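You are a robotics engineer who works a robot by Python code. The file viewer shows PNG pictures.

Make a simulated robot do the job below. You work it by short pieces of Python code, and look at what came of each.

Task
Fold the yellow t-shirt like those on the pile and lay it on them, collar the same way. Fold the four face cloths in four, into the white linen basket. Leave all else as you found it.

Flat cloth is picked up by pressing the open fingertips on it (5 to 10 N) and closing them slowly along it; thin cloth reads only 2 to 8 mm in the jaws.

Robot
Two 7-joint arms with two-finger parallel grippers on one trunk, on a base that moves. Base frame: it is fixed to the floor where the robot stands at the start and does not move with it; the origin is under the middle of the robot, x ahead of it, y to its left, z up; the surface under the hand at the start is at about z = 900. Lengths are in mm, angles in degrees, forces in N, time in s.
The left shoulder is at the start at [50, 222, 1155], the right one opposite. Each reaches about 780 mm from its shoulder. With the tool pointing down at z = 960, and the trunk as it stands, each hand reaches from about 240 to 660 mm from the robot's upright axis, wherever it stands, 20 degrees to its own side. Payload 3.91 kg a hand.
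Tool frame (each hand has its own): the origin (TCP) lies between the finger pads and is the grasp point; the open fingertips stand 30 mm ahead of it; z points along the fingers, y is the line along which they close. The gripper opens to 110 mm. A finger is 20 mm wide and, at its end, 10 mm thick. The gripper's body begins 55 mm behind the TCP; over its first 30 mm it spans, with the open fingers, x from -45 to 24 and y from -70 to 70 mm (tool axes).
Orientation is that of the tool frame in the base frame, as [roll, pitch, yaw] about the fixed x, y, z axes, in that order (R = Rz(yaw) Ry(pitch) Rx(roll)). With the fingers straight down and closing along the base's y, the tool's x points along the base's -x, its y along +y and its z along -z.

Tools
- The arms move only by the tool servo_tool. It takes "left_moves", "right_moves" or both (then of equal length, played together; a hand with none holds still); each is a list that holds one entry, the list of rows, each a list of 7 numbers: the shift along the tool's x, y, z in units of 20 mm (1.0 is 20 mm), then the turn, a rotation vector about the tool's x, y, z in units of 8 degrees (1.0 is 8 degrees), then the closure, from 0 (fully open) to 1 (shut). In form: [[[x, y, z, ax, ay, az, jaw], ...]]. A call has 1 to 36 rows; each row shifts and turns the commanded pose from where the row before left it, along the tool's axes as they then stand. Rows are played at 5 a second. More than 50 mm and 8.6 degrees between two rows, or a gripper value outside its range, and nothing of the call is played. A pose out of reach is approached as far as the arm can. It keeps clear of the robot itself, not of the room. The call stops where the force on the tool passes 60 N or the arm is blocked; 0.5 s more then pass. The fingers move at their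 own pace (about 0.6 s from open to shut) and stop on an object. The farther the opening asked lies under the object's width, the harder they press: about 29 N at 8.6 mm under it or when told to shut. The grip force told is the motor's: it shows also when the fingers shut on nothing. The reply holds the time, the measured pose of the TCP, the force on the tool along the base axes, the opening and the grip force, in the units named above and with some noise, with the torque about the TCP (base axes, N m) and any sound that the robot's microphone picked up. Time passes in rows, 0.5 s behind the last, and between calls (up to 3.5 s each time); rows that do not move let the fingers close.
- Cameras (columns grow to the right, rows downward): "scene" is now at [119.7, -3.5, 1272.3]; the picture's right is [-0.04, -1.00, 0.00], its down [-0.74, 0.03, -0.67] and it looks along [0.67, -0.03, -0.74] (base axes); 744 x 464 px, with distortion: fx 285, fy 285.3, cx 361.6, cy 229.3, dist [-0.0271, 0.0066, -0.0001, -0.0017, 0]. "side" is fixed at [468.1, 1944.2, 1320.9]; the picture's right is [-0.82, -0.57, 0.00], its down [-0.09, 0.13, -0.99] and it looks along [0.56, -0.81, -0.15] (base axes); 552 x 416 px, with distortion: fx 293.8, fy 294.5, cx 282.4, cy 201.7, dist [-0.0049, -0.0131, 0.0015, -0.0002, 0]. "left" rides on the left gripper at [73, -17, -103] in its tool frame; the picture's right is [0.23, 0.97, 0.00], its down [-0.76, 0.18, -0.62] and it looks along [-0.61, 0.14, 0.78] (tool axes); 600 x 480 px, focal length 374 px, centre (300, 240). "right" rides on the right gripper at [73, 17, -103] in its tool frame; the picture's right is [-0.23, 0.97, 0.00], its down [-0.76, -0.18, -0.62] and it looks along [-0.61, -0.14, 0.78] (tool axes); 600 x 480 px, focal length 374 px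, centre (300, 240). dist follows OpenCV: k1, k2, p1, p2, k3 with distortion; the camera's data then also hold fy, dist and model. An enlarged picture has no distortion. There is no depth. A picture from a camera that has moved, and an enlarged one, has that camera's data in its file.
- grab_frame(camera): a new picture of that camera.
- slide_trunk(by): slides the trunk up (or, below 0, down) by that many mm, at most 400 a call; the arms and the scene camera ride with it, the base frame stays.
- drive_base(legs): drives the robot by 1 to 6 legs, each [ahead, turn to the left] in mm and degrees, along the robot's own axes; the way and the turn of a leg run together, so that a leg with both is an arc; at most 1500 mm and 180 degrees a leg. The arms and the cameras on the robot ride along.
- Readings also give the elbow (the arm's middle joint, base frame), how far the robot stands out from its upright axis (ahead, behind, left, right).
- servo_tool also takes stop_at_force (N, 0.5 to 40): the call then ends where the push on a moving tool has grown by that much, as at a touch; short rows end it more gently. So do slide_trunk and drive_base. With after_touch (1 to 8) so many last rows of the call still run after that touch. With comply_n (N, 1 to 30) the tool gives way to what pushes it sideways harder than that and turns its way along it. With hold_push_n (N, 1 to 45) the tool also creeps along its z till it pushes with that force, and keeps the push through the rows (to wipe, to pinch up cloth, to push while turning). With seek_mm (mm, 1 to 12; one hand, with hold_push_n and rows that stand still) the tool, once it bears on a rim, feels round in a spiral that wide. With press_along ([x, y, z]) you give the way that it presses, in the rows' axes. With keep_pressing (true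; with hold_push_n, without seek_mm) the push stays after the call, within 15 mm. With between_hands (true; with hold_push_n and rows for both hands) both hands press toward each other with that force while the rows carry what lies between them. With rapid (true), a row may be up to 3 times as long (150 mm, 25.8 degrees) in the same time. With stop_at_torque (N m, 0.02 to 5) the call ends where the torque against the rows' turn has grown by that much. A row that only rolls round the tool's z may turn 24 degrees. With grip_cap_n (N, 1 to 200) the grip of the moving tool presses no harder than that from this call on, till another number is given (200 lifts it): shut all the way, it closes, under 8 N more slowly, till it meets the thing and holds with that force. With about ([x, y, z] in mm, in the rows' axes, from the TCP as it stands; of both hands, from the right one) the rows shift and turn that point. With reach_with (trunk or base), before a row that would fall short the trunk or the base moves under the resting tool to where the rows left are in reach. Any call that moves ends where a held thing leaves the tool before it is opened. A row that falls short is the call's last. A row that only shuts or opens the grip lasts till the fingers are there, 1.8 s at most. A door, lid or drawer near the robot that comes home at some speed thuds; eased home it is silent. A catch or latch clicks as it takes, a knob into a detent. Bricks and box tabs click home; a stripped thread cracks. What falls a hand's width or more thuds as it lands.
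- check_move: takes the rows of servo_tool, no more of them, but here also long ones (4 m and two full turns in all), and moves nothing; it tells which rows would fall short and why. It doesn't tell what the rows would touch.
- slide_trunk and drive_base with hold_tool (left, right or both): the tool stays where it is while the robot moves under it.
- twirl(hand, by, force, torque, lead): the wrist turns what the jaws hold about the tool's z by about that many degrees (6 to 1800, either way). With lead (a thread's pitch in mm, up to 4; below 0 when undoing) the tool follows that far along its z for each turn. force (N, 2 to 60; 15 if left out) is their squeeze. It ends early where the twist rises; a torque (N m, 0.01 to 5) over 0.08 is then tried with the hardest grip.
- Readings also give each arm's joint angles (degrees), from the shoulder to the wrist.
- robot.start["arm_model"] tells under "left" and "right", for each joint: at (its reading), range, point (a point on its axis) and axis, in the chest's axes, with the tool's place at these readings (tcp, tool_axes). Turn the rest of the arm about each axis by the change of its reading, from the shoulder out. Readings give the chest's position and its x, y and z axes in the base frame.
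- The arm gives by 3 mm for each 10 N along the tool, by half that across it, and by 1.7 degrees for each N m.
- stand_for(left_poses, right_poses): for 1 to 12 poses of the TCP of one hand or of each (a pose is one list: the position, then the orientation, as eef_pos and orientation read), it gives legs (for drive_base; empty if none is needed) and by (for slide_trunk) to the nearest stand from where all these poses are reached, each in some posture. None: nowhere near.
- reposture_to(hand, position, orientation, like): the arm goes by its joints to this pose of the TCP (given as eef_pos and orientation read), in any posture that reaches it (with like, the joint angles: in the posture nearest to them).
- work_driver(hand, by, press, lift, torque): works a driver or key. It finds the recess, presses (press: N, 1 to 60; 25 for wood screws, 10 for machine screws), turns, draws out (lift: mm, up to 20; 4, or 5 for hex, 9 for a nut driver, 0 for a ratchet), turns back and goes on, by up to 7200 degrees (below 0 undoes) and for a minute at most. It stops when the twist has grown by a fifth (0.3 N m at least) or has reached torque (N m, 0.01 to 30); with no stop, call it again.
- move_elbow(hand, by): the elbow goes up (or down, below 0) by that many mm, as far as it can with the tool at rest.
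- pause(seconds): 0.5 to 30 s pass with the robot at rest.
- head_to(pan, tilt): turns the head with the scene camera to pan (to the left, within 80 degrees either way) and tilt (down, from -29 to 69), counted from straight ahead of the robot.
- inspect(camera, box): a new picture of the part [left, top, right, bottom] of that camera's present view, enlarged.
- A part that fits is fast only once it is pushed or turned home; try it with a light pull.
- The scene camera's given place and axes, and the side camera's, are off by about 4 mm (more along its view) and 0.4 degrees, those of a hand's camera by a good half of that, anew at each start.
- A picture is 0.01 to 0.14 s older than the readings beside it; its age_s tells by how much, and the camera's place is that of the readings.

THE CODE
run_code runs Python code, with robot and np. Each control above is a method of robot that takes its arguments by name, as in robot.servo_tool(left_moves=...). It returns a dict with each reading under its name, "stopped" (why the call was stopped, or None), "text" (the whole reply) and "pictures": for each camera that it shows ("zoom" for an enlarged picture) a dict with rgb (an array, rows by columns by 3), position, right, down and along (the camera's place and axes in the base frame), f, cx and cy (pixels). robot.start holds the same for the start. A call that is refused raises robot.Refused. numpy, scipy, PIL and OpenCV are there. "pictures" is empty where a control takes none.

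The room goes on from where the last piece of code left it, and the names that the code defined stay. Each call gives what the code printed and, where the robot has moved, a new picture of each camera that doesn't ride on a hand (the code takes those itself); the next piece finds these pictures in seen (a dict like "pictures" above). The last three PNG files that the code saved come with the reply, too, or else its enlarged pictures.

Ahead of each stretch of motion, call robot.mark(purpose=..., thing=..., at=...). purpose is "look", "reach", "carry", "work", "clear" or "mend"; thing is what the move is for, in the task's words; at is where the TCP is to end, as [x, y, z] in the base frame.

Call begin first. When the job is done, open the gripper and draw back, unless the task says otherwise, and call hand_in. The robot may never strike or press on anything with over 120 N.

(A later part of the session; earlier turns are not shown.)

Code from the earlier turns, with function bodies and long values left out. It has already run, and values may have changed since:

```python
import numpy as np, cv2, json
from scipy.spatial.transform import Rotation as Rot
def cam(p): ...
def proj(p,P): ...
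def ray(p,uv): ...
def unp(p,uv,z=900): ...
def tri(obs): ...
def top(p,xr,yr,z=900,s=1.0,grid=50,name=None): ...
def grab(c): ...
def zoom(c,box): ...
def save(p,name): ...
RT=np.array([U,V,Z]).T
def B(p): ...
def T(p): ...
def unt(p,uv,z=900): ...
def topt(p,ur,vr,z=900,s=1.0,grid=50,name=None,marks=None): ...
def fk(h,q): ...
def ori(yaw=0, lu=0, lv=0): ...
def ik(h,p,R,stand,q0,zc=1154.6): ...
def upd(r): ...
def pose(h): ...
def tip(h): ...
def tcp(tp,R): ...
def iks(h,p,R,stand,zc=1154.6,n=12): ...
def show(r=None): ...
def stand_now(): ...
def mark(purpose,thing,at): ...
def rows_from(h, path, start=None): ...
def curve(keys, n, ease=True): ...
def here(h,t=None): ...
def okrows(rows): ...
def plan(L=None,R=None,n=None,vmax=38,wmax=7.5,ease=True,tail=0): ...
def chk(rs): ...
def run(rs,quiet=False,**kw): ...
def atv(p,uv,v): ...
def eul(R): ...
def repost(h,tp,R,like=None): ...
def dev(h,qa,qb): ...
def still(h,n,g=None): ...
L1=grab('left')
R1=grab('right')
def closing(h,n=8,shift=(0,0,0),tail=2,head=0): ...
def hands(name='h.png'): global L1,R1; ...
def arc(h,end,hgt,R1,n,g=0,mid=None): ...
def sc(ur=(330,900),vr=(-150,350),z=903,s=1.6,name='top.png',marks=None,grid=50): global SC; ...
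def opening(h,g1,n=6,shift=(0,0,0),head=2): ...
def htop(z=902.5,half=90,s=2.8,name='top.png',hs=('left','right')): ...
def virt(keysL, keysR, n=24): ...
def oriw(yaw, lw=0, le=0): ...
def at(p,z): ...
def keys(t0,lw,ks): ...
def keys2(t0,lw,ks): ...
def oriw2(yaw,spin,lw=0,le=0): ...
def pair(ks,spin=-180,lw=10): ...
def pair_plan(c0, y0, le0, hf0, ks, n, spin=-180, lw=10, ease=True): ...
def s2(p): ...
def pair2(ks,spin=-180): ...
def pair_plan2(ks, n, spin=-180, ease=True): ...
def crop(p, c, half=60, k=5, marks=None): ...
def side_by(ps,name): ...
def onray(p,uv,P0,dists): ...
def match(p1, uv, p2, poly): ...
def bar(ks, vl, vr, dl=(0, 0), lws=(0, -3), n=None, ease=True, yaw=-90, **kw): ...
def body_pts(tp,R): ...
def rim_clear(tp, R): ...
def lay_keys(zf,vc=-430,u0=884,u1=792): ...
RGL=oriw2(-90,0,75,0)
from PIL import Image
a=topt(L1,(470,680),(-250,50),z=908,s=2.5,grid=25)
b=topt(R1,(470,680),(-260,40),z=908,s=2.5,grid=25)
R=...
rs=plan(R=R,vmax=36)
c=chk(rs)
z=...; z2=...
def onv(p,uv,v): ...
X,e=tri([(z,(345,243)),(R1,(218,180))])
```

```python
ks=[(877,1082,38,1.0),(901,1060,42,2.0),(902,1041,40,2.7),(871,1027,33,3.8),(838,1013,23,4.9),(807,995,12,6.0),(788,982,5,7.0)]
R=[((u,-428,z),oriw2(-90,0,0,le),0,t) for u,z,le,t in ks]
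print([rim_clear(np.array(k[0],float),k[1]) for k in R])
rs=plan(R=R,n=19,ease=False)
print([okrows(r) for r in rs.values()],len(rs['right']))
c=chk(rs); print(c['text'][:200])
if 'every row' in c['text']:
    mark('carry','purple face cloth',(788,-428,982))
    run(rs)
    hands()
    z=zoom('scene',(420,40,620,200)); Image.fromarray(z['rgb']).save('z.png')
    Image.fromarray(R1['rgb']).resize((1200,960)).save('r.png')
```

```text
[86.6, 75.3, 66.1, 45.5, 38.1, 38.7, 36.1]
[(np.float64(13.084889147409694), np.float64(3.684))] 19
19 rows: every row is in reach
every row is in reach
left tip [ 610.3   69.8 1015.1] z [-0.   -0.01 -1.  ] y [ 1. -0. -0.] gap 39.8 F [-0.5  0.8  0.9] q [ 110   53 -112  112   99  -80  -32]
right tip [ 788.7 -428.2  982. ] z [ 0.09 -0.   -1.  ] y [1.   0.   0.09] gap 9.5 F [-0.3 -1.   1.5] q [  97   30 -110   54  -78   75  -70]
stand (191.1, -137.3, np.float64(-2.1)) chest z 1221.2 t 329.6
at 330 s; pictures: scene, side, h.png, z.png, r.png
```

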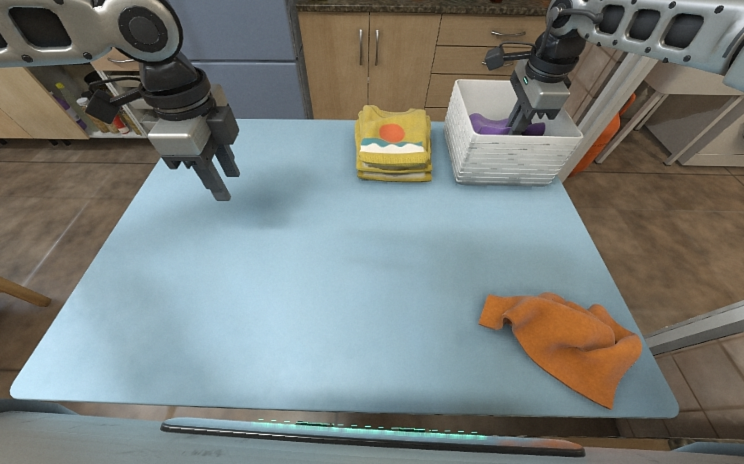

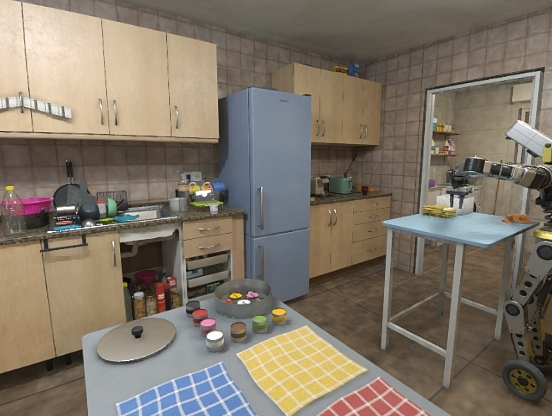

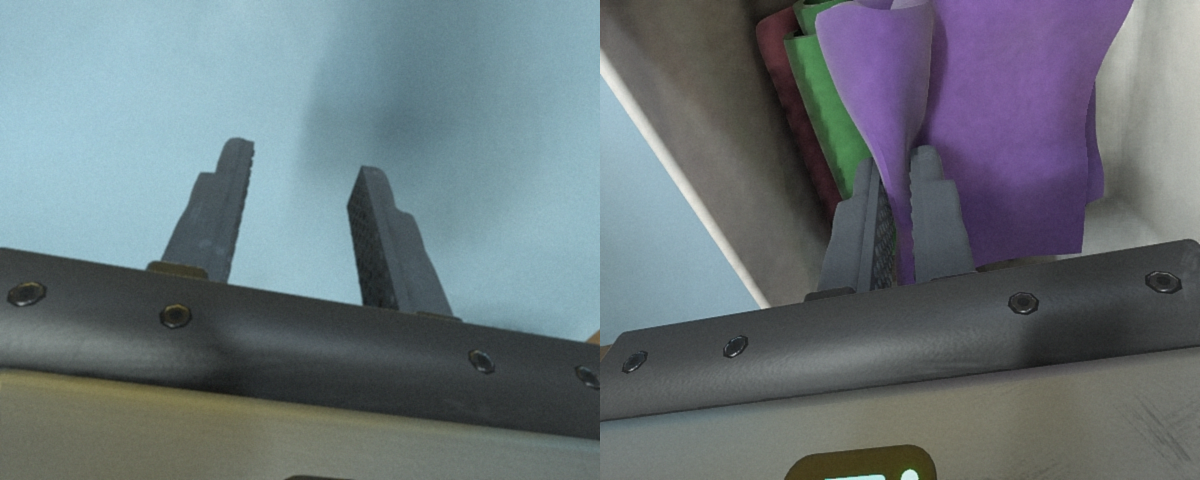

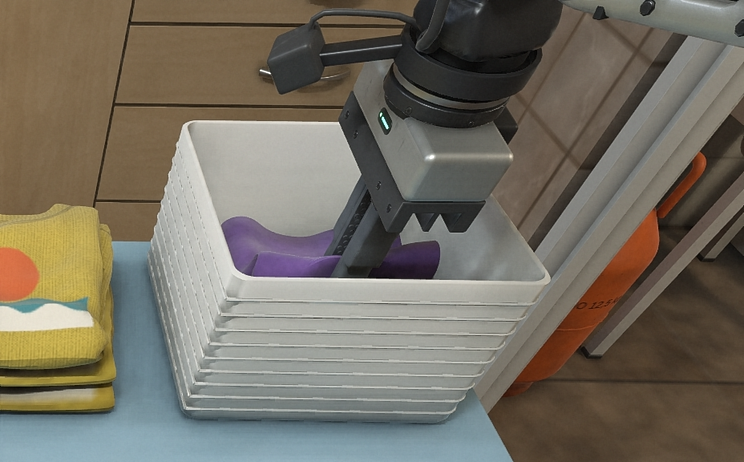

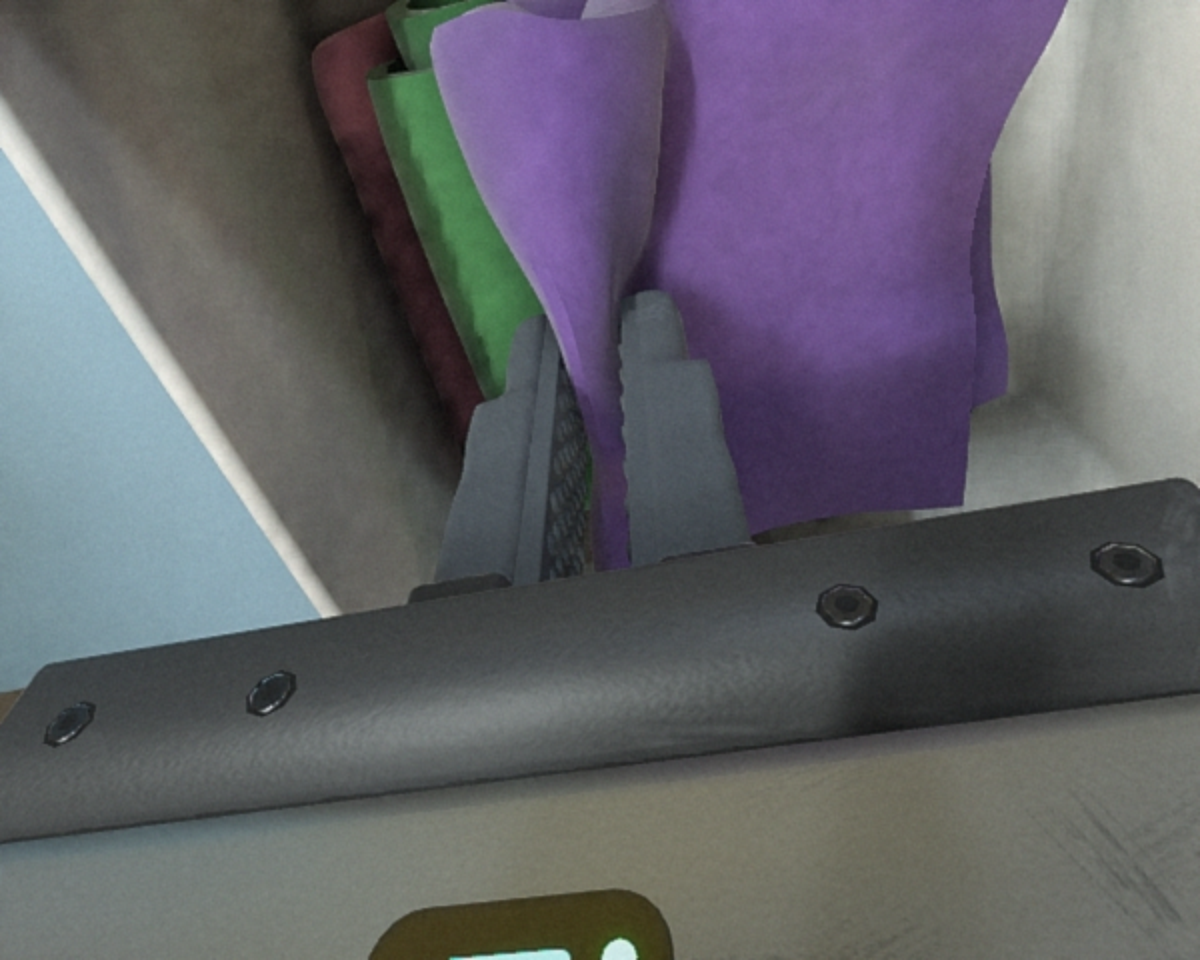

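```python
R=[((782,-428,979),oriw2(-90,0,0,3),24,1.0),((780,-428,1014),oriw2(-90,0,0,2),26,2.0),((788,-392,1092),oriw2(-90,0,0,0),36,3.3)]
print([rim_clear(np.array(k[0],float),k[1]) for k in R])
rs=plan(R=R,n=11)
print([okrows(r) for r in rs.values()],len(rs['right']))
c=chk(rs); print(c['text'][:200])
if 'every row' in c['text']:
    mark('clear','purple face cloth',(788,-392,1092))
    run(rs)
    hands()
    z=zoom('scene',(420,40,620,200)); Image.fromarray(z['rgb']).save('z.png')
    topt(R1,(720,960),(-550,-310),z=975,s=3,grid=25,name='t.png')
```

```text
[35.3, 71.3, 151.0]
[(np.float64(21.54446843159515), np.float64(0.6858762570609949))] 11
11 rows: every row is in reach
every row is in reach
left tip [ 610.2   69.7 1015.1] z [-0. -0. -1.] y [ 1. -0. -0.] gap 39.8 F [-1.4  0.8  0.8] q [ 110   53 -112  112   99  -80  -32]
right tip [ 788.6 -392.  1092.9] z [-0.  0. -1.] y [ 1. -0. -0.] gap 34.5 F [-0.2 -0.4 -0.6] q [ 105   20 -108   40  -71   93  -73]
stand (191.1, -137.3, np.float64(-2.1)) chest z 1222.4 t 332.3
at 332 s; pictures: scene, side, h.png, z.png, t.png
```

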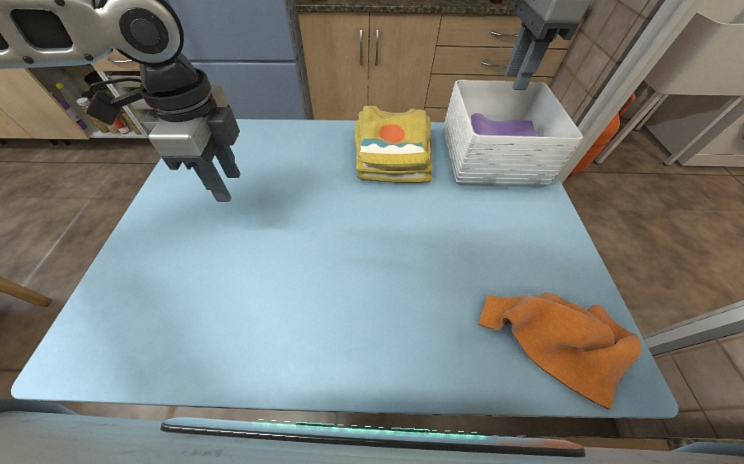

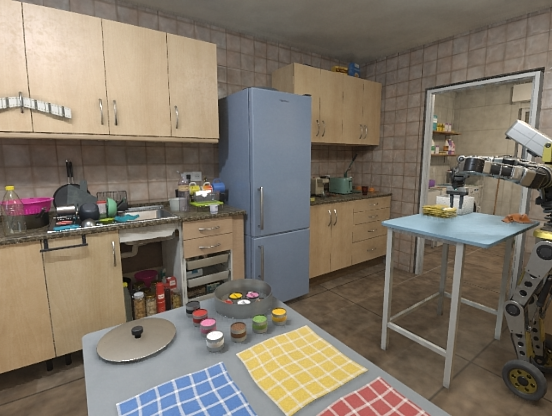

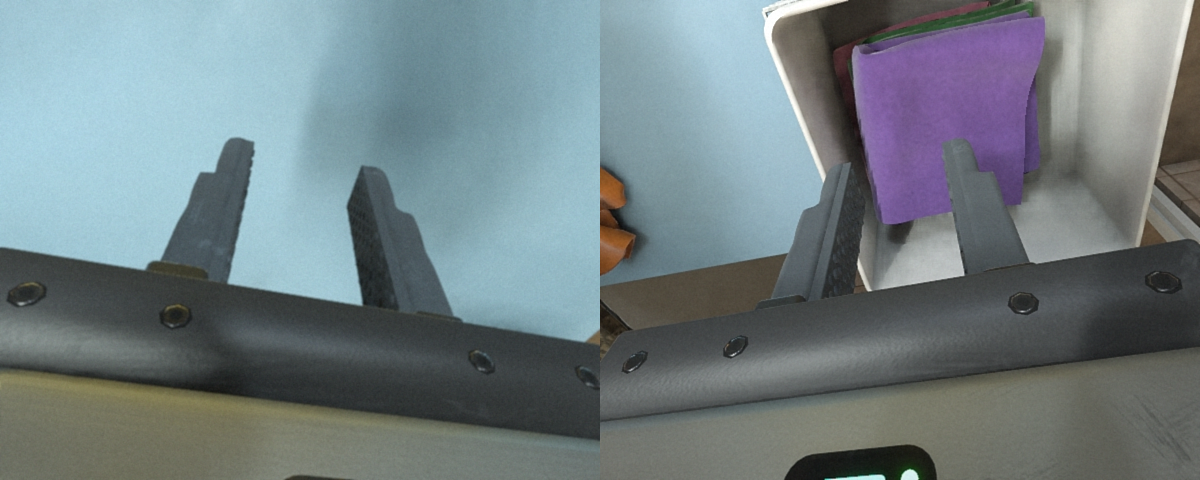

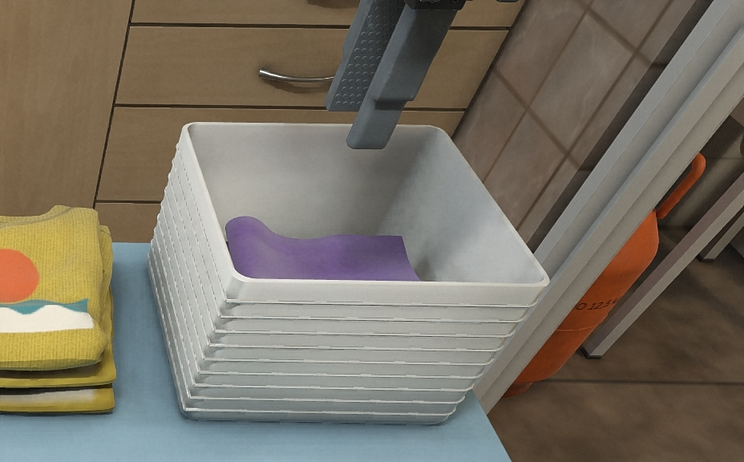

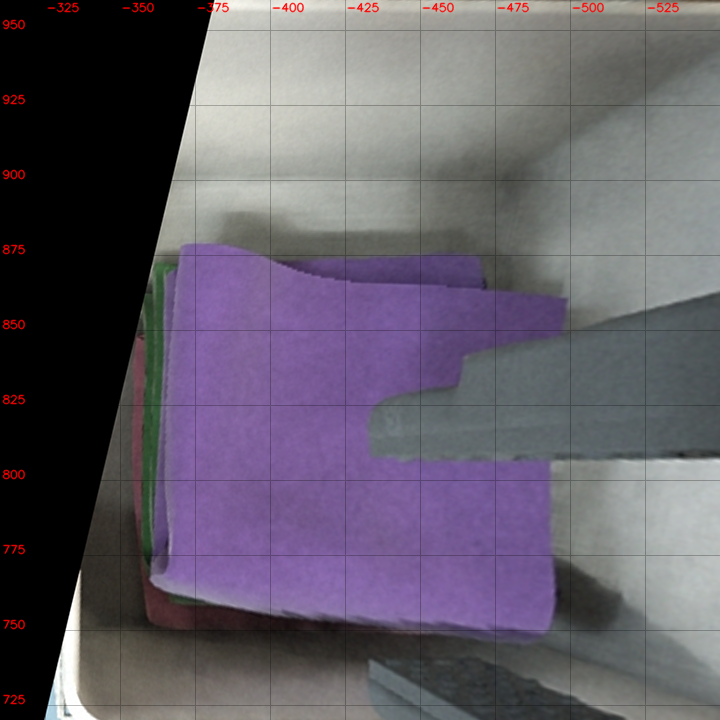

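```python
RP=R1; ZP=z
X,e=tri([(z,(403,236)),(R1,(421,203))]); print('far -v',T(X),e)
X,e=tri([(z,(240,217)),(R1,(444,20))]); print('far +v',T(X),e)
zo=zoom('scene',(460,275,660,420)); Image.fromarray(zo['rgb']).save('z.png')
topt(zo,(310,560),(-560,-280),z=904,s=3.5,grid=25,name='t.png');
```

```text
far -v [ 860.6 -497.9  977.4] [1.2, 1.2]
far +v [ 875.2 -373.4  983.6] [2.9, 2.9]
at 332 s; pictures: z.png, t.png
```

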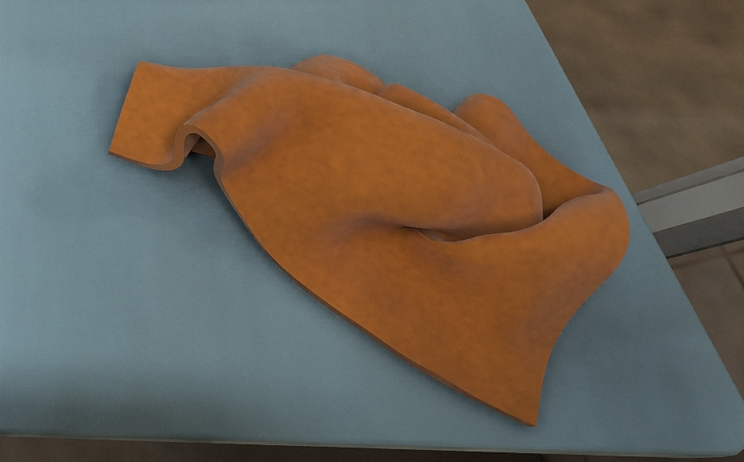

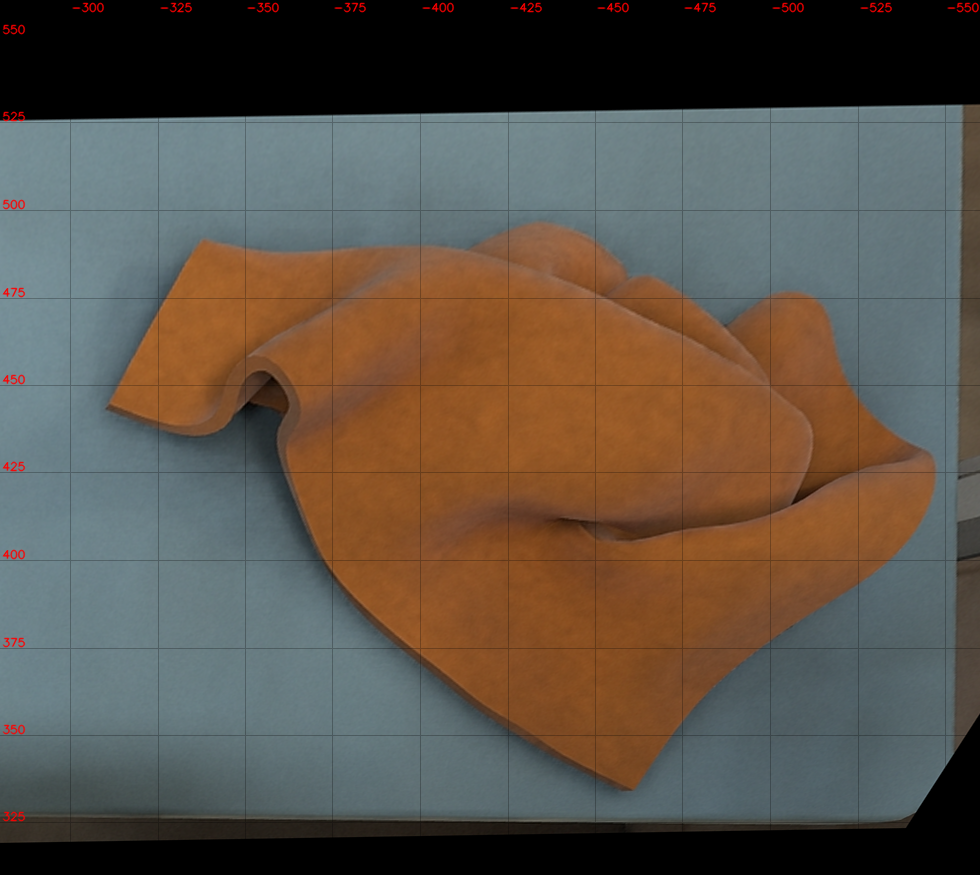

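```python
Bc=np.array([329,-460.]); e1=np.array([0.49,0.87]); e2=np.array([0.87,-0.49])
cB=Bc+13*e1+29*e2; print(cB)
for yaw,lw,le in [(-120,0,0),(-120,0,-10),(-120,-10,0),(-120,-12,0),(-120,-18,0),(-120,10,0)]:
    Rr=oriw2(yaw,0,lw,le)
    R=[((640,-410,1085),oriw2(-98,0,0,0),38,1),((450,-450,1020),oriw2(-112,0,lw*.7,le*.7),38,2.2),((cB[0]+8,cB[1],955),Rr,38,3.2),((cB[0],cB[1],905),Rr,38,4)]
    rs=plan(R=R); c=chk(rs); print(yaw,lw,le,np.round(Rr[:,2],2),c['text'][:420].replace('\n',' | '))
```

```text
(h, p, R, stand, q0, zc=1154.6)
[ 360.6 -462.9]
25 rows: right hand would fall short: row 15, 16, 17, 18, 19 (row 15: joint 4 at its end (1 is at the shoulder); short by 16.0 mm and 1.0 degrees; the last pose is in reach with the trunk moved by -250.0 mm; with reach_with the robot looks for a place from which the rows are in reach)
-120 0 0 [ 0.  0. -1.] right hand would fall short: row 15, 16, 17, 18, 19 (row 15: joint 4 at its end (1 is at the shoulder); short by 16.0 mm and 1.0 degrees; the last pose is in reach with the trunk moved by -250.0 mm; with reach_with the robot looks for a place from which the rows are in reach)
24 rows: right hand would fall short: row 17 (row 17: joint 4 at its end (1 is at the shoulder); short by 15.0 mm and 1.0 degrees; another posture of the arm reaches the last pose; with reach_with the robot looks for a place from which the rows are in reach)
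-120 0 -10 [-0.15  0.09 -0.98] right hand would fall short: row 17 (row 17: joint 4 at its end (1 is at the shoulder); short by 15.0 mm and 1.0 degrees; another posture of the arm reaches the last pose; with reach_with the robot looks for a place from which the rows are in reach)
25 rows: right hand would fall short: row 15, 16, 17, 18, 20 (row 15: joint 4 at its end (1 is at the shoulder); short by 12.0 mm and 1.0 degrees; the last pose is in reach with the trunk moved by -250.0 mm; with reach_with the robot looks for a place from which the rows are in reach)
-120 -10 0 [ 0.09  0.15 -0.98] right hand would fall short: row 15, 16, 17, 18, 20 (row 15: joint 4 at its end (1 is at the shoulder); short by 12.0 mm and 1.0 degrees; the last pose is in reach with the trunk moved by -250.0 mm; with reach_with the robot looks for a place from which the rows are in reach)
25 rows: right hand would fall short: row 15, 16, 17, 18, 20 (row 15: joint 4 at its end (1 is at the shoulder); short by 10.0 mm and 1.0 degrees; the last pose is in reach with the trunk moved by -250.0 mm; with reach_with the robot looks for a place from which the rows are in reach)
-120 -12 0 [ 0.1   0.18 -0.98] right hand would fall short: row 15, 16, 17, 18, 20 (row 15: joint 4 at its end (1 is at the shoulder); short by 10.0 mm and 1.0 degrees; the last pose is in reach with the trunk moved by -250.0 mm; with reach_with the robot looks for a place from which the rows are in reach)
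25 rows: right hand would fall short: row 16, 17, 18 (row 16: joint 4 at its end (1 is at the shoulder); short by 25.0 mm and 2.0 degrees; the last pose is in reach with the trunk moved by -250.0 mm; with reach_with the robot looks for a place from which the rows are in reach)
-120 -18 0 [ 0.15  0.27 -0.95] right hand would fall short: row 16, 17, 18 (row 16: joint 4 at its end (1 is at the shoulder); short by 25.0 mm and 2.0 degrees; the last pose is in reach with the trunk moved by -250.0 mm; with reach_with the robot looks for a place from which the rows are in reach)
24 rows: right hand would fall short: row 14, 15, 16, 17, 18 (row 14: joint 4 at its end (1 is at the shoulder); short by 5.0 mm and 0.0 degrees; the last pose is in reach with the trunk moved by -250.0 mm; with reach_with the robot looks for a place from which the rows are in reach)
-120 10 0 [-0.09 -0.15 -0.98] right hand would fall short: row 14, 15, 16, 17, 18 (row 14: joint 4 at its end (1 is at the shoulder); short by 5.0 mm and 0.0 degrees; the last pose is in reach with the trunk moved by -250.0 mm; with reach_with the robot looks for a place from which the rows are in reach)
at 332 s; pictures: scene, side
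```

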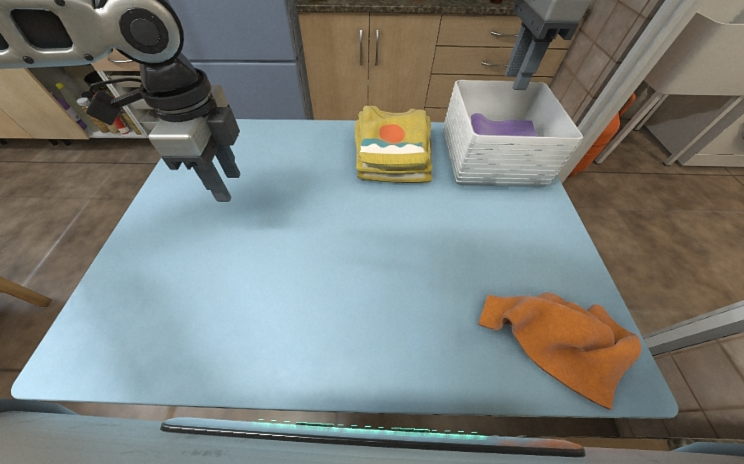

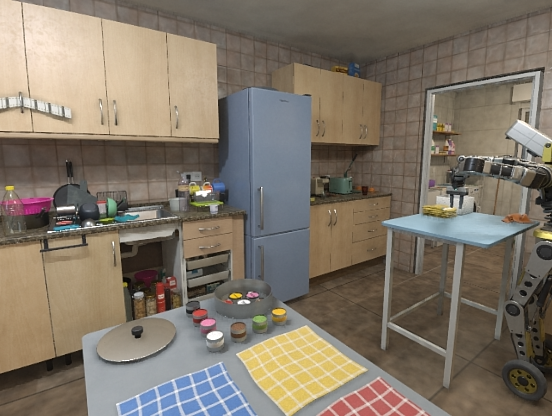

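```python
def q_for(tp,Rr,stand=(191.1,-137.3,-2.1),q0=(110,30,-112,125,-80,66,0),h='right',zc=1222):
    tp=np.array(tp,float); p=tp-30*Rr[:,2]
    q,a,b=ik(h,p,Rr,stand,q0,zc); return np.round(q).astype(int).tolist(),round(a,1),round(b,1)
for st in [(191,-137,-2),(151,-137,-2),(131,-137,-2),(191,-137,-12),(191,-137,8)]:
    print(st)
    for yaw,lw,le in [(-120,0,0),(-120,0,-6),(-120,-10,-5),(-209,12,0),(-209,-12,0),(-209,18,0)]:
        Rr=oriw2(yaw,0,lw,le)
        print('  ',yaw,lw,le,np.round(Rr[:,2],2),[q_for((360,-463,zz),Rr,st) for zz in (903,950)])
    print('  basket',q_for((788,-428,1005),oriw2(-90,0,0,5),st,(97,30,-110,54,-78,75,-70)),q_for((901,-428,1082),oriw2(-90,0,0,42),st,(97,30,-110,54,-78,75,-70)),q_for((780,-428,1040),oriw2(-90,0,0,2),st,(97,30,-110,54,-78,75,-70)))
```

```text
(191, -137, -2)
   -120 0 0 [ 0.  0. -1.] [([82, 101, -114, 141, -107, 71, -21], np.float64(21.2), np.float64(7.3)), ([85, 104, -103, 141, -93, 81, -26], np.float64(28.5), np.float64(10.5))]
   -120 0 -6 [-0.09  0.05 -0.99] [([87, 101, -117, 141, -104, 74, -21], np.float64(10.7), np.float64(3.8)), ([90, 103, -106, 141, -91, 84, -25], np.float64(18.2), np.float64(6.7))]
   -120 -10 -5 [ 0.01  0.19 -0.98] [([84, 112, -116, 141, -100, 64, -34], np.float64(7.9), np.float64(2.8)), ([88, 115, -106, 141, -87, 75, -38], np.float64(15.7), np.float64(5.8))]
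   -209 12 0 [-0.18  0.1  -0.98] [([93, 101, -121, 141, -101, 77, 68], np.float64(0.4), np.float64(0.1)), ([94, 102, -110, 141, -89, 86, 65], np.float64(7.9), np.float64(2.9))]
   -209 -12 0 [ 0.18 -0.1  -0.98] [([80, 104, -116, 141, -115, 63, 67], np.float64(42.3), np.float64(13.6)), ([79, 108, -99, 141, -97, 74, 60], np.float64(48.9), np.float64(17.7))]
   -209 18 0 [-0.27  0.15 -0.95] [([94, 98, -121, 136, -94, 79, 65], np.float64(0.0), np.float64(0.0)), ([97, 101, -113, 140, -87, 88, 65], np.float64(0.0), np.float64(0.0))]
  basket ([99, 30, -109, 54, -77, 78, -70], np.float64(0.0), np.float64(0.0)) ([101, 34, -108, 61, -97, 47, -58], np.float64(0.0), np.float64(0.0)) ([102, 29, -109, 52, -75, 85, -72], np.float64(0.0), np.float64(0.0))
(151, -137, -2)
   -120 0 0 [ 0.  0. -1.] [([91, 95, -120, 141, -110, 73, -13], np.float64(7.0), np.float64(2.4)), ([94, 97, -109, 141, -97, 83, -18], np.float64(14.2), np.float64(5.2))]
   -120 0 -6 [-0.09  0.05 -0.99] [([95, 95, -122, 139, -105, 75, -16], np.float64(0.0), np.float64(0.0)), ([99, 97, -113, 141, -95, 84, -18], np.float64(3.8), np.float64(1.4))]
   -120 -10 -5 [ 0.01  0.19 -0.98] [([91, 104, -118, 139, -102, 66, -27], np.float64(0.0), np.float64(0.0)), ([96, 107, -110, 141, -92, 76, -29], np.float64(3.4), np.float64(1.3))]
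   -209 12 0 [-0.18  0.1  -0.98] [([97, 92, -123, 135, -97, 76, 69], np.float64(0.0), np.float64(0.0)), ([101, 96, -115, 138, -90, 86, 69], np.float64(0.0), np.float64(0.0))]
   -209 -12 0 [ 0.18 -0.1  -0.98] [([83, 95, -115, 141, -119, 69, 79], np.float64(28.4), np.float64(8.8)), ([86, 98, -103, 141, -102, 79, 71], np.float64(35.1), np.float64(12.5))]
   -209 18 0 [-0.27  0.15 -0.95] [([98, 89, -124, 130, -90, 77, 65], np.float64(0.0), np.float64(0.0)), ([102, 93, -117, 133, -84, 87, 66], np.float64(0.0), np.float64(0.0))]
  basket ([94, 17, -107, 26, -75, 82, -84], np.float64(0.0), np.float64(0.0)) ([98, 23, -107, 39, -86, 46, -73], np.float64(0.0), np.float64(0.0)) ([96, 14, -107, 19, -74, 89, -87], np.float64(0.0), np.float64(0.0))
(131, -137, -2)
   -120 0 0 [ 0.  0. -1.] [([96, 93, -123, 141, -112, 74, -11], np.float64(0.0), np.float64(0.0)), ([99, 95, -113, 141, -99, 82, -15], np.float64(6.6), np.float64(2.4))]
   -120 0 -6 [-0.09  0.05 -0.99] [([98, 91, -123, 136, -103, 74, -15], np.float64(0.0), np.float64(0.0)), ([102, 94, -116, 139, -95, 84, -17], np.float64(0.0), np.float64(0.0))]
   -120 -10 -5 [ 0.01  0.19 -0.98] [([94, 100, -120, 136, -100, 66, -26], np.float64(0.0), np.float64(0.0)), ([99, 104, -112, 139, -93, 76, -26], np.float64(0.0), np.float64(0.0))]
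   -209 12 0 [-0.18  0.1  -0.98] [([99, 88, -124, 131, -95, 75, 69], np.float64(0.0), np.float64(0.0)), ([104, 91, -117, 134, -88, 85, 69], np.float64(0.0), np.float64(0.0))]
   -209 -12 0 [ 0.18 -0.1  -0.98] [([86, 92, -117, 141, -121, 70, 82], np.float64(20.4), np.float64(6.2)), ([90, 94, -106, 141, -105, 79, 75], np.float64(27.5), np.float64(9.7))]
   -209 18 0 [-0.27  0.15 -0.95] [([101, 85, -126, 126, -87, 76, 65], np.float64(0.0), np.float64(0.0)), ([105, 89, -119, 129, -82, 86, 66], np.float64(0.0), np.float64(0.0))]
  basket ([91, 8, -106, 8, -74, 82, -93], np.float64(5.6), np.float64(2.1)) ([94, 13, -105, 18, -78, 48, -87], np.float64(0.0), np.float64(0.0)) ([95, 8, -106, 8, -74, 88, -93], np.float64(7.7), np.float64(2.8))
(191, -137, -12)
   -120 0 0 [ 0.  0. -1.] [([95, 84, -124, 141, -110, 73, -12], np.float64(8.1), np.float64(2.7)), ([97, 86, -112, 141, -96, 82, -17], np.float64(15.3), np.float64(5.6))]
   -120 0 -6 [-0.09  0.05 -0.99] [([101, 83, -128, 140, -105, 73, -14], np.float64(0.0), np.float64(0.0)), ([103, 86, -118, 141, -94, 82, -17], np.float64(4.9), np.float64(1.8))]
   -120 -10 -5 [ 0.01  0.19 -0.98] [([95, 94, -123, 140, -103, 66, -26], np.float64(0.0), np.float64(0.0)), ([99, 97, -114, 141, -92, 75, -28], np.float64(4.7), np.float64(1.7))]
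   -209 12 0 [-0.18  0.1  -0.98] [([101, 80, -127, 135, -96, 74, 71], np.float64(0.0), np.float64(0.0)), ([106, 84, -121, 138, -89, 83, 70], np.float64(0.0), np.float64(0.0))]
   -209 -12 0 [ 0.18 -0.1  -0.98] [([78, 85, -110, 141, -119, 71, 79], np.float64(29.5), np.float64(9.2)), ([85, 87, -101, 141, -102, 80, 72], np.float64(36.2), np.float64(12.9))]
   -209 18 0 [-0.27  0.15 -0.95] [([103, 77, -130, 130, -88, 74, 66], np.float64(0.0), np.float64(0.0)), ([108, 81, -124, 133, -82, 83, 67], np.float64(0.0), np.float64(0.0))]
  basket ([94, 7, -106, 27, -75, 81, -83], np.float64(0.0), np.float64(0.0)) ([98, 13, -106, 40, -86, 46, -72], np.float64(0.0), np.float64(0.0)) ([97, 4, -106, 21, -73, 89, -86], np.float64(0.0), np.float64(0.0))
(191, -137, 8)
   -120 0 0 [ 0.  0. -1.] [([74, 120, -113, 141, -104, 63, -32], np.float64(29.2), np.float64(10.1)), ([78, 125, -101, 141, -89, 75, -39], np.float64(36.8), np.float64(13.6))]
   -120 0 -6 [-0.09  0.05 -0.99] [([76, 118, -113, 141, -101, 68, -30], np.float64(19.3), np.float64(6.8)), ([80, 123, -102, 141, -88, 79, -36], np.float64(27.1), np.float64(10.0))]
   -120 -10 -5 [ 0.01  0.19 -0.98] [([75, 129, -115, 141, -96, 57, -45], np.float64(13.2), np.float64(4.7)), ([81, 134, -105, 141, -84, 71, -50], np.float64(21.3), np.float64(7.8))]
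   -209 12 0 [-0.18  0.1  -0.98] [([82, 117, -116, 141, -99, 74, 60], np.float64(9.3), np.float64(3.3)), ([82, 120, -103, 141, -87, 83, 56], np.float64(17.3), np.float64(6.4))]
   -209 -12 0 [ 0.18 -0.1  -0.98] [([87, 135, -126, 141, -112, 58, 44], np.float64(47.9), np.float64(15.7)), ([74, 135, -104, 141, -90, 61, 37], np.float64(55.0), np.float64(20.0))]
   -209 18 0 [-0.27  0.15 -0.95] [([84, 116, -116, 141, -97, 77, 60], np.float64(0.0), np.float64(0.0)), ([85, 119, -105, 141, -85, 86, 58], np.float64(7.3), np.float64(2.7))]
  basket ([103, 50, -112, 70, -80, 77, -64], np.float64(0.0), np.float64(0.0)) ([104, 53, -108, 75, -105, 50, -52], np.float64(0.0), np.float64(0.0)) ([106, 49, -111, 68, -78, 84, -65], np.float64(0.0), np.float64(0.0))
at 332 s; pictures: none, as the robot has not moved
```

```python
zw=zoom('scene',(560,250,744,464)); Image.fromarray(zw['rgb']).save('z.png')
S=grab('scene')
topt(S,(-100,1800),(-1900,-300),z=0,s=0.5,grid=200,name='t.png')
q,_,_=q_for((355,-441,903),oriw2(-209,0,16,0)); print(q)
a,b,pts=fk('right',np.array(q,float))
Rb=Rot.from_euler('z',-2.1,degrees=True).as_matrix()
print(np.round(np.array(pts)@Rb.T+np.array([191,-137,1222])))
```

```text
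[94, 95, -124, 141, -98, 77, 72]
[[ 235. -297. 1222.]
 [ 233. -361. 1222.]
 [ 222. -449. 1221.]
 [ 213. -658. 1210.]
 [ 284. -607. 1174.]
 [ 408. -469. 1113.]
 [ 394. -462. 1060.]]
at 332 s; pictures: z.png, t.png
```

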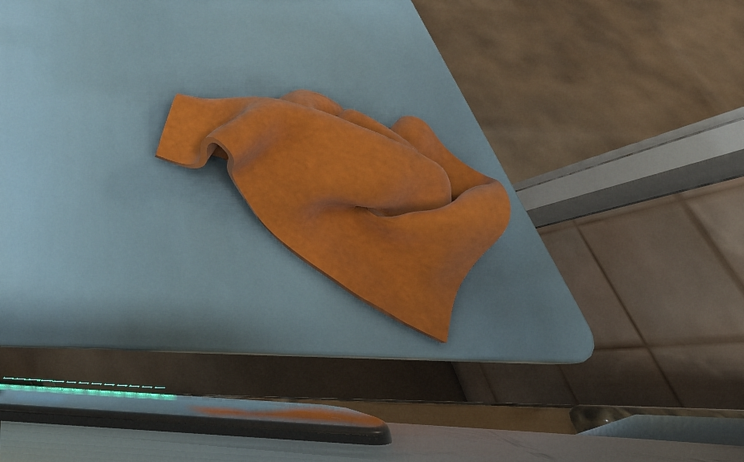

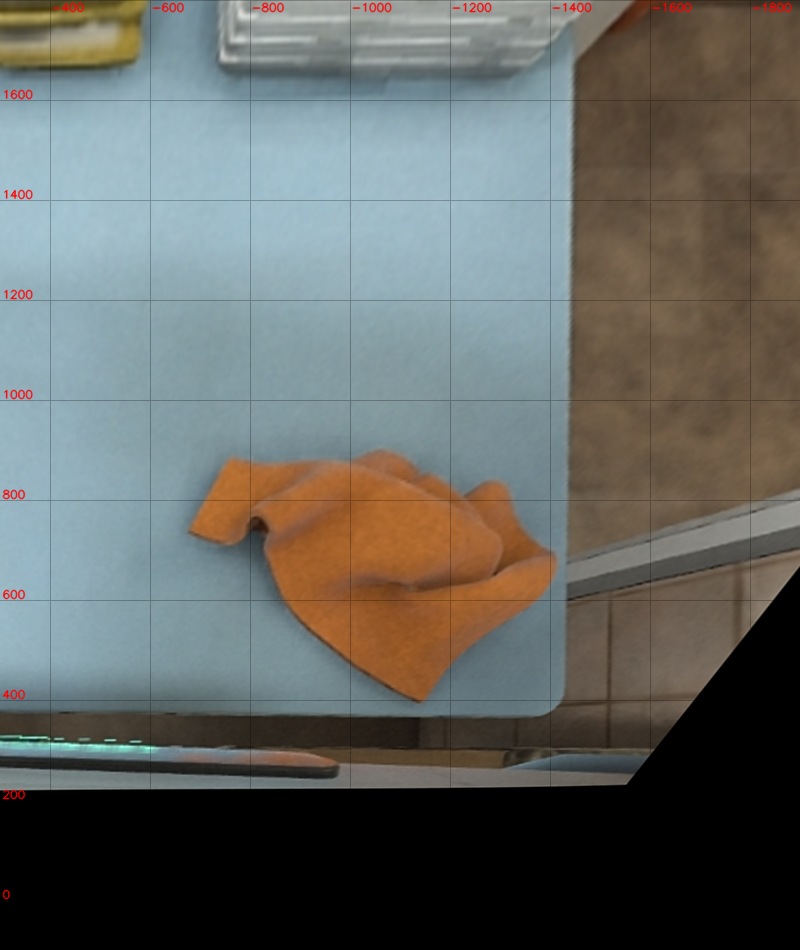

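```python
cB=Bc+13*e2+29*e1; print(cB)
RO=oriw2(-209,0,17,0)
ap=np.r_[cB,905]-RO[:,2]*48
print(ap)
R=[((660,-410,1085),oriw2(-122,0,4,0),38,1.2),((490,-448,1030),oriw2(-175,0,14,0),38,2.6),(ap,oriw2(-209,0,19,0),38,3.9)]
rs=plan(R=R,wmax=7.8); c=chk(rs)
print([okrows(r) for r in rs.values()])
rs2=plan(R=R+[(np.r_[cB,903],RO,38,4.6)]); c2=chk(rs2)
```

```text
[ 354.52 -441.14]
[ 366.79427463 -447.94374153  950.90262829]
25 rows: every row is in reach
[(np.float64(26.394467526358625), np.float64(7.500566591931572))]
30 rows: every row is in reach
at 332 s; pictures: scene, side
```

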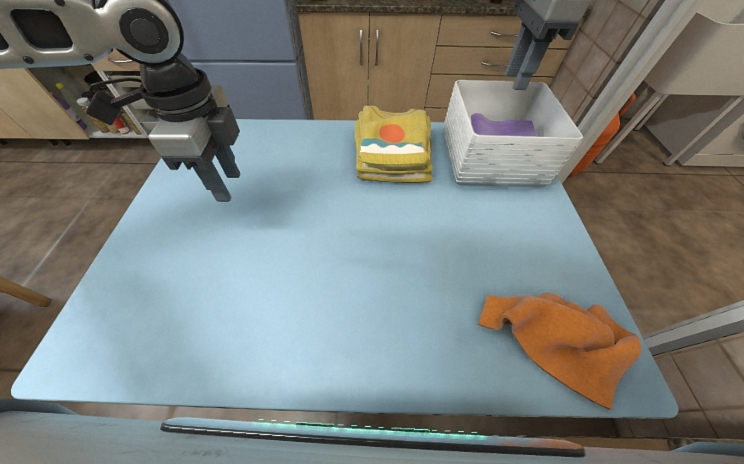

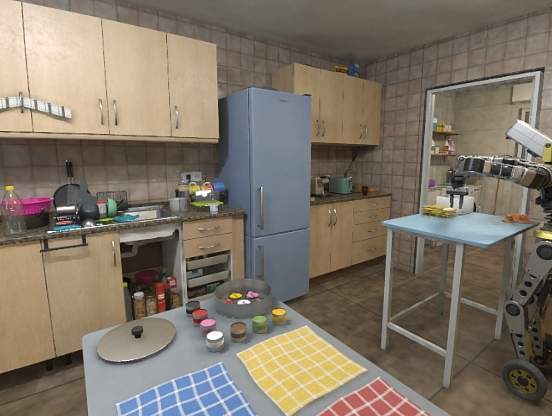

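```python
mark('reach','orange face cloth',np.r_[cB,905])
run(rs)
hands()
topt(R1,(310,450),(-530,-370),z=904,s=5,grid=10,name='t.png',marks=[cB]);
```

```text
left tip [ 610.2   69.7 1015.2] z [-0.   -0.01 -1.  ] y [ 1. -0. -0.] gap 39.8 F [-1.4  0.5  1. ] q [ 110   53 -112  112   99  -80  -32]
right tip [ 366.1 -447.9  950.2] z [-0.28  0.16 -0.95] y [-0.48 -0.87 -0.  ] gap 37.5 F [0.4 0.1 0.8] q [ 106   98 -122  140  -86   88   69]
stand (191.1, -137.3, np.float64(-2.1)) chest z 1222.2 t 337.6
at 338 s; pictures: scene, side, h.png, t.png
```

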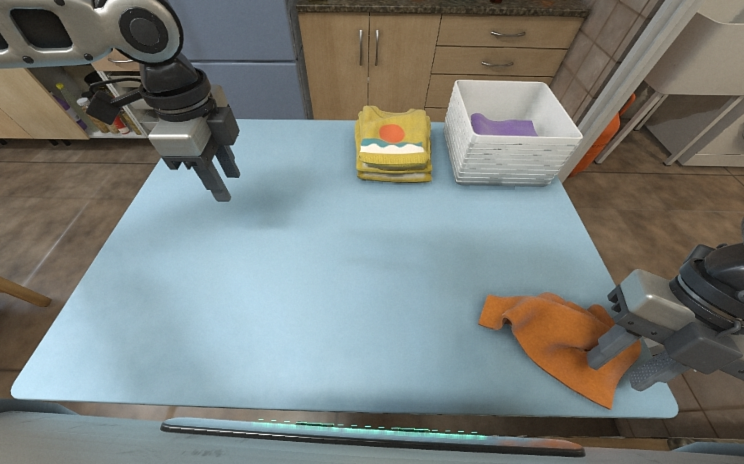

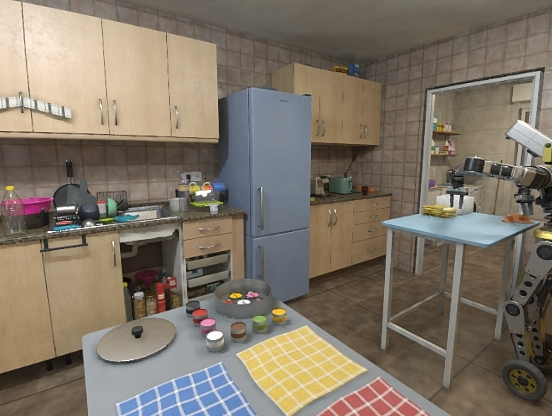

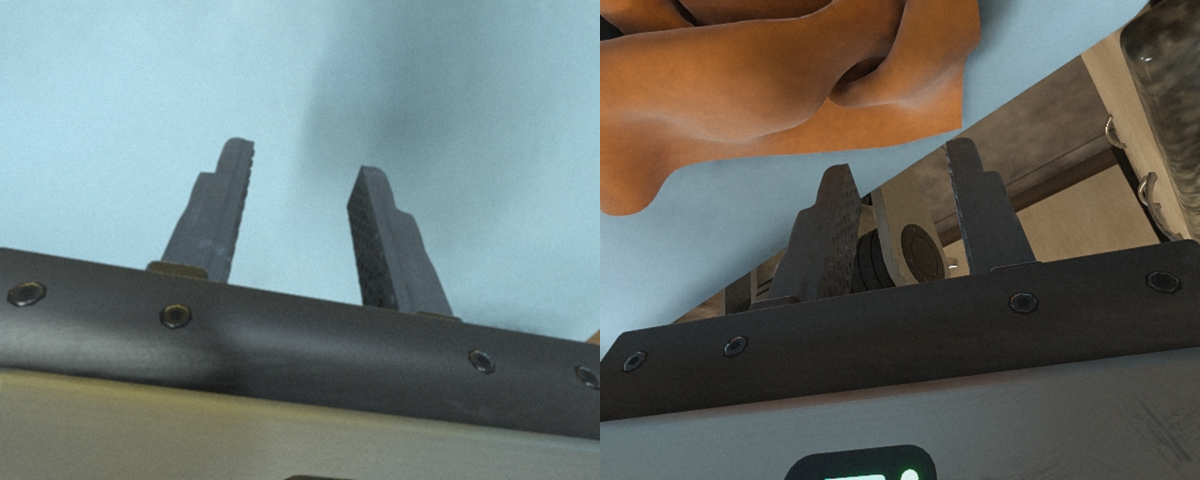

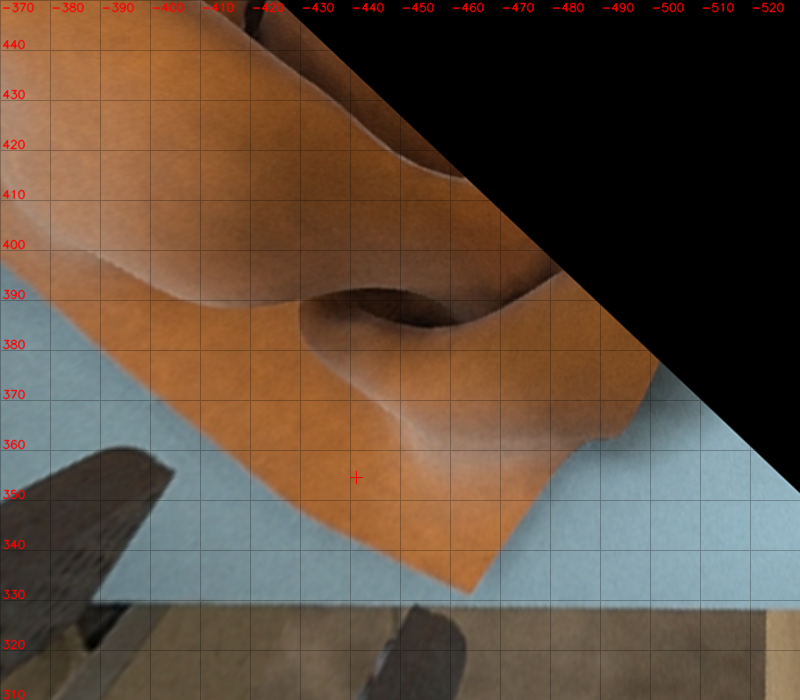

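```python
cB=np.array([356.7,-446.7])
rs=plan(R=[(np.r_[cB,911],RO,38)],n=5); c=chk(rs)
if 'every row' in c['text']:
    run(rs)
    mark('work','orange face cloth',np.r_[cB,904])
    run({'right':closing('right',7,head=4,tail=3)},hold_push_n=9)
    hands()
    z=zoom('scene',(520,300,700,440)); Image.fromarray(z['rgb']).save('z.png')
```

```text
5 rows: every row is in reach
left tip [ 610.3   69.8 1015.1] z [-0.   -0.01 -1.  ] y [ 1. -0. -0.] gap 39.8 F [-1.4  0.4  1. ] q [ 110   53 -112  112   99  -80  -32]
right tip [ 356.6 -447.5  910.7] z [-0.26  0.14 -0.96] y [-0.49 -0.87 -0.  ] gap 37.5 F [-0.1 -1.6  0. ] q [ 100   97 -127  140  -95   80   70]
stand (191.1, -137.3, np.float64(-2.1)) chest z 1222.2 t 339.0
left tip [ 610.2   70.2 1015.1] z [-0.   -0.01 -1.  ] y [ 1. -0. -0.] gap 39.8 F [-1.4  0.4  0.9] q [ 110   53 -112  112   99  -80  -32]
right tip [ 355.1 -445.3  905.8] z [-0.25  0.15 -0.96] y [-0.48 -0.87 -0.01] gap 7.0 F [0.7 1.8 9.3] q [  99   97 -128  140  -96   78   70]
stand (191.1, -137.3, np.float64(-2.1)) chest z 1222.2 t 348.0
at 348 s; pictures: scene, side, h.png, z.png
```

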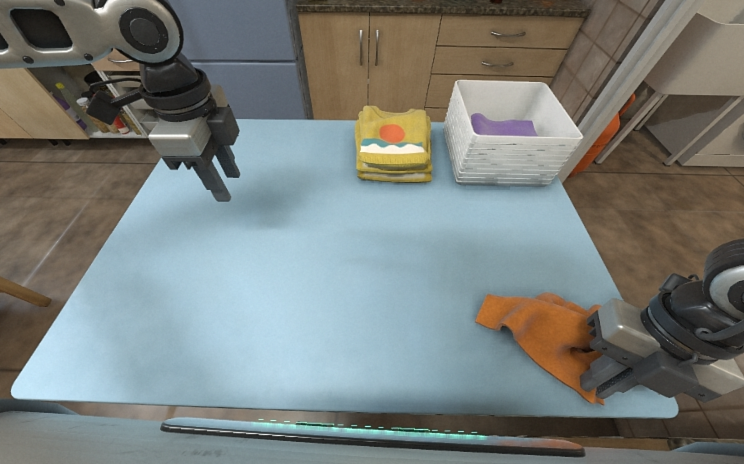

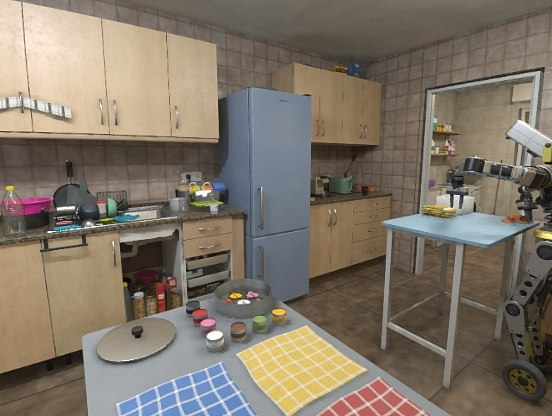

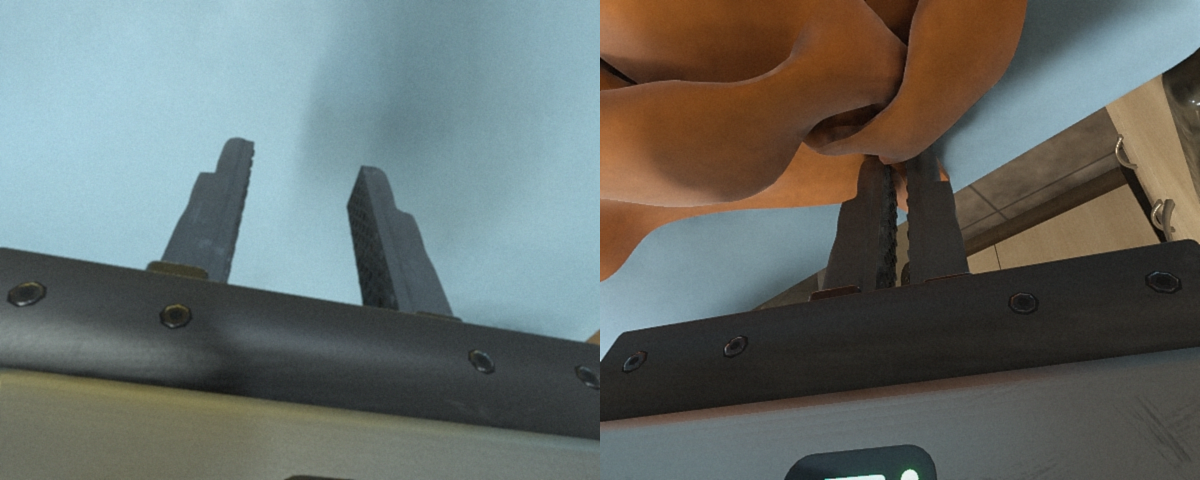

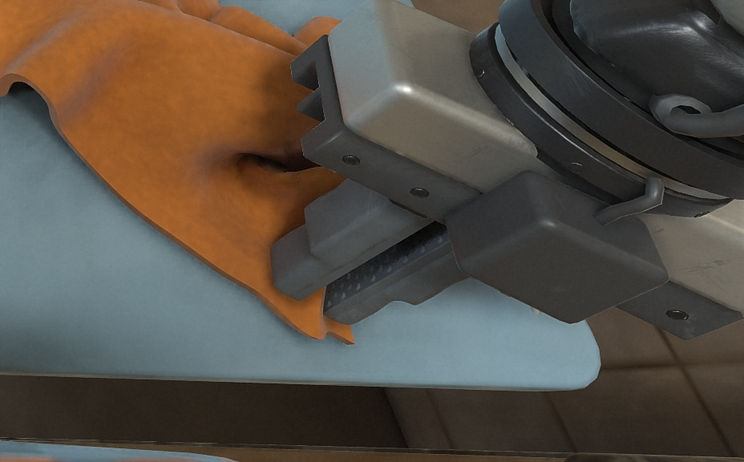

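```python
R=[((380,-452,965),oriw2(-206,0,20,0),0,1.1),((458,-400,1090),oriw2(-172,0,14,0),0,2.4),((532,-272,1210),oriw2(-123,0,-7,0),0,3.7),((565,-170,1265),oriw2(-90,0,-25,0),0,5.0)]
L=[((608,62,1030),oriw2(-90,0,12,0),44,1.5),((598,30,1070),oriw2(-90,0,50,0),54,3.3),((592,-5,1092),RGL,60,5.0)]
rs=plan(L=L,R=R,wmax=7.8); c=chk(rs)
print([okrows(r) for r in rs.values()])
if 'every row' in c['text'] and len(rs['right'])<=36:
    mark('carry','orange face cloth',(565,-170,1265))
    run(rs)
    hands()
    z=zoom('scene',(250,0,520,300)); Image.fromarray(z['rgb']).save('z.png')
    z2=zoom('side',(420,130,552,240)); Image.fromarray(z2['rgb']).save('z2.png')
```

```text
33 rows: every row is in reach
[(np.float64(4.4841355911702765), np.float64(3.9976)), (np.float64(29.362159797944024), np.float64(7.728309807454668))]
left tip [ 592.2   -5.6 1092.3] z [ 0.   -0.97 -0.26] y [ 1.  0. -0.] gap 60.8 F [-3.   3.  -2.4] q [ 83  75 -95 110 163 -51 -92]
right tip [ 565.3 -168.8 1259.8] z [-0.    0.42 -0.91] y [ 1.  0. -0.] gap 3.8 F [-0.1 -1.9 -0.5] q [114  30 -74  96 -57  90 -16]
stand (191.1, -137.3, np.float64(-2.1)) chest z 1221.3 t 355.2
at 356 s; pictures: scene, side, h.png, z.png, z2.png
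```

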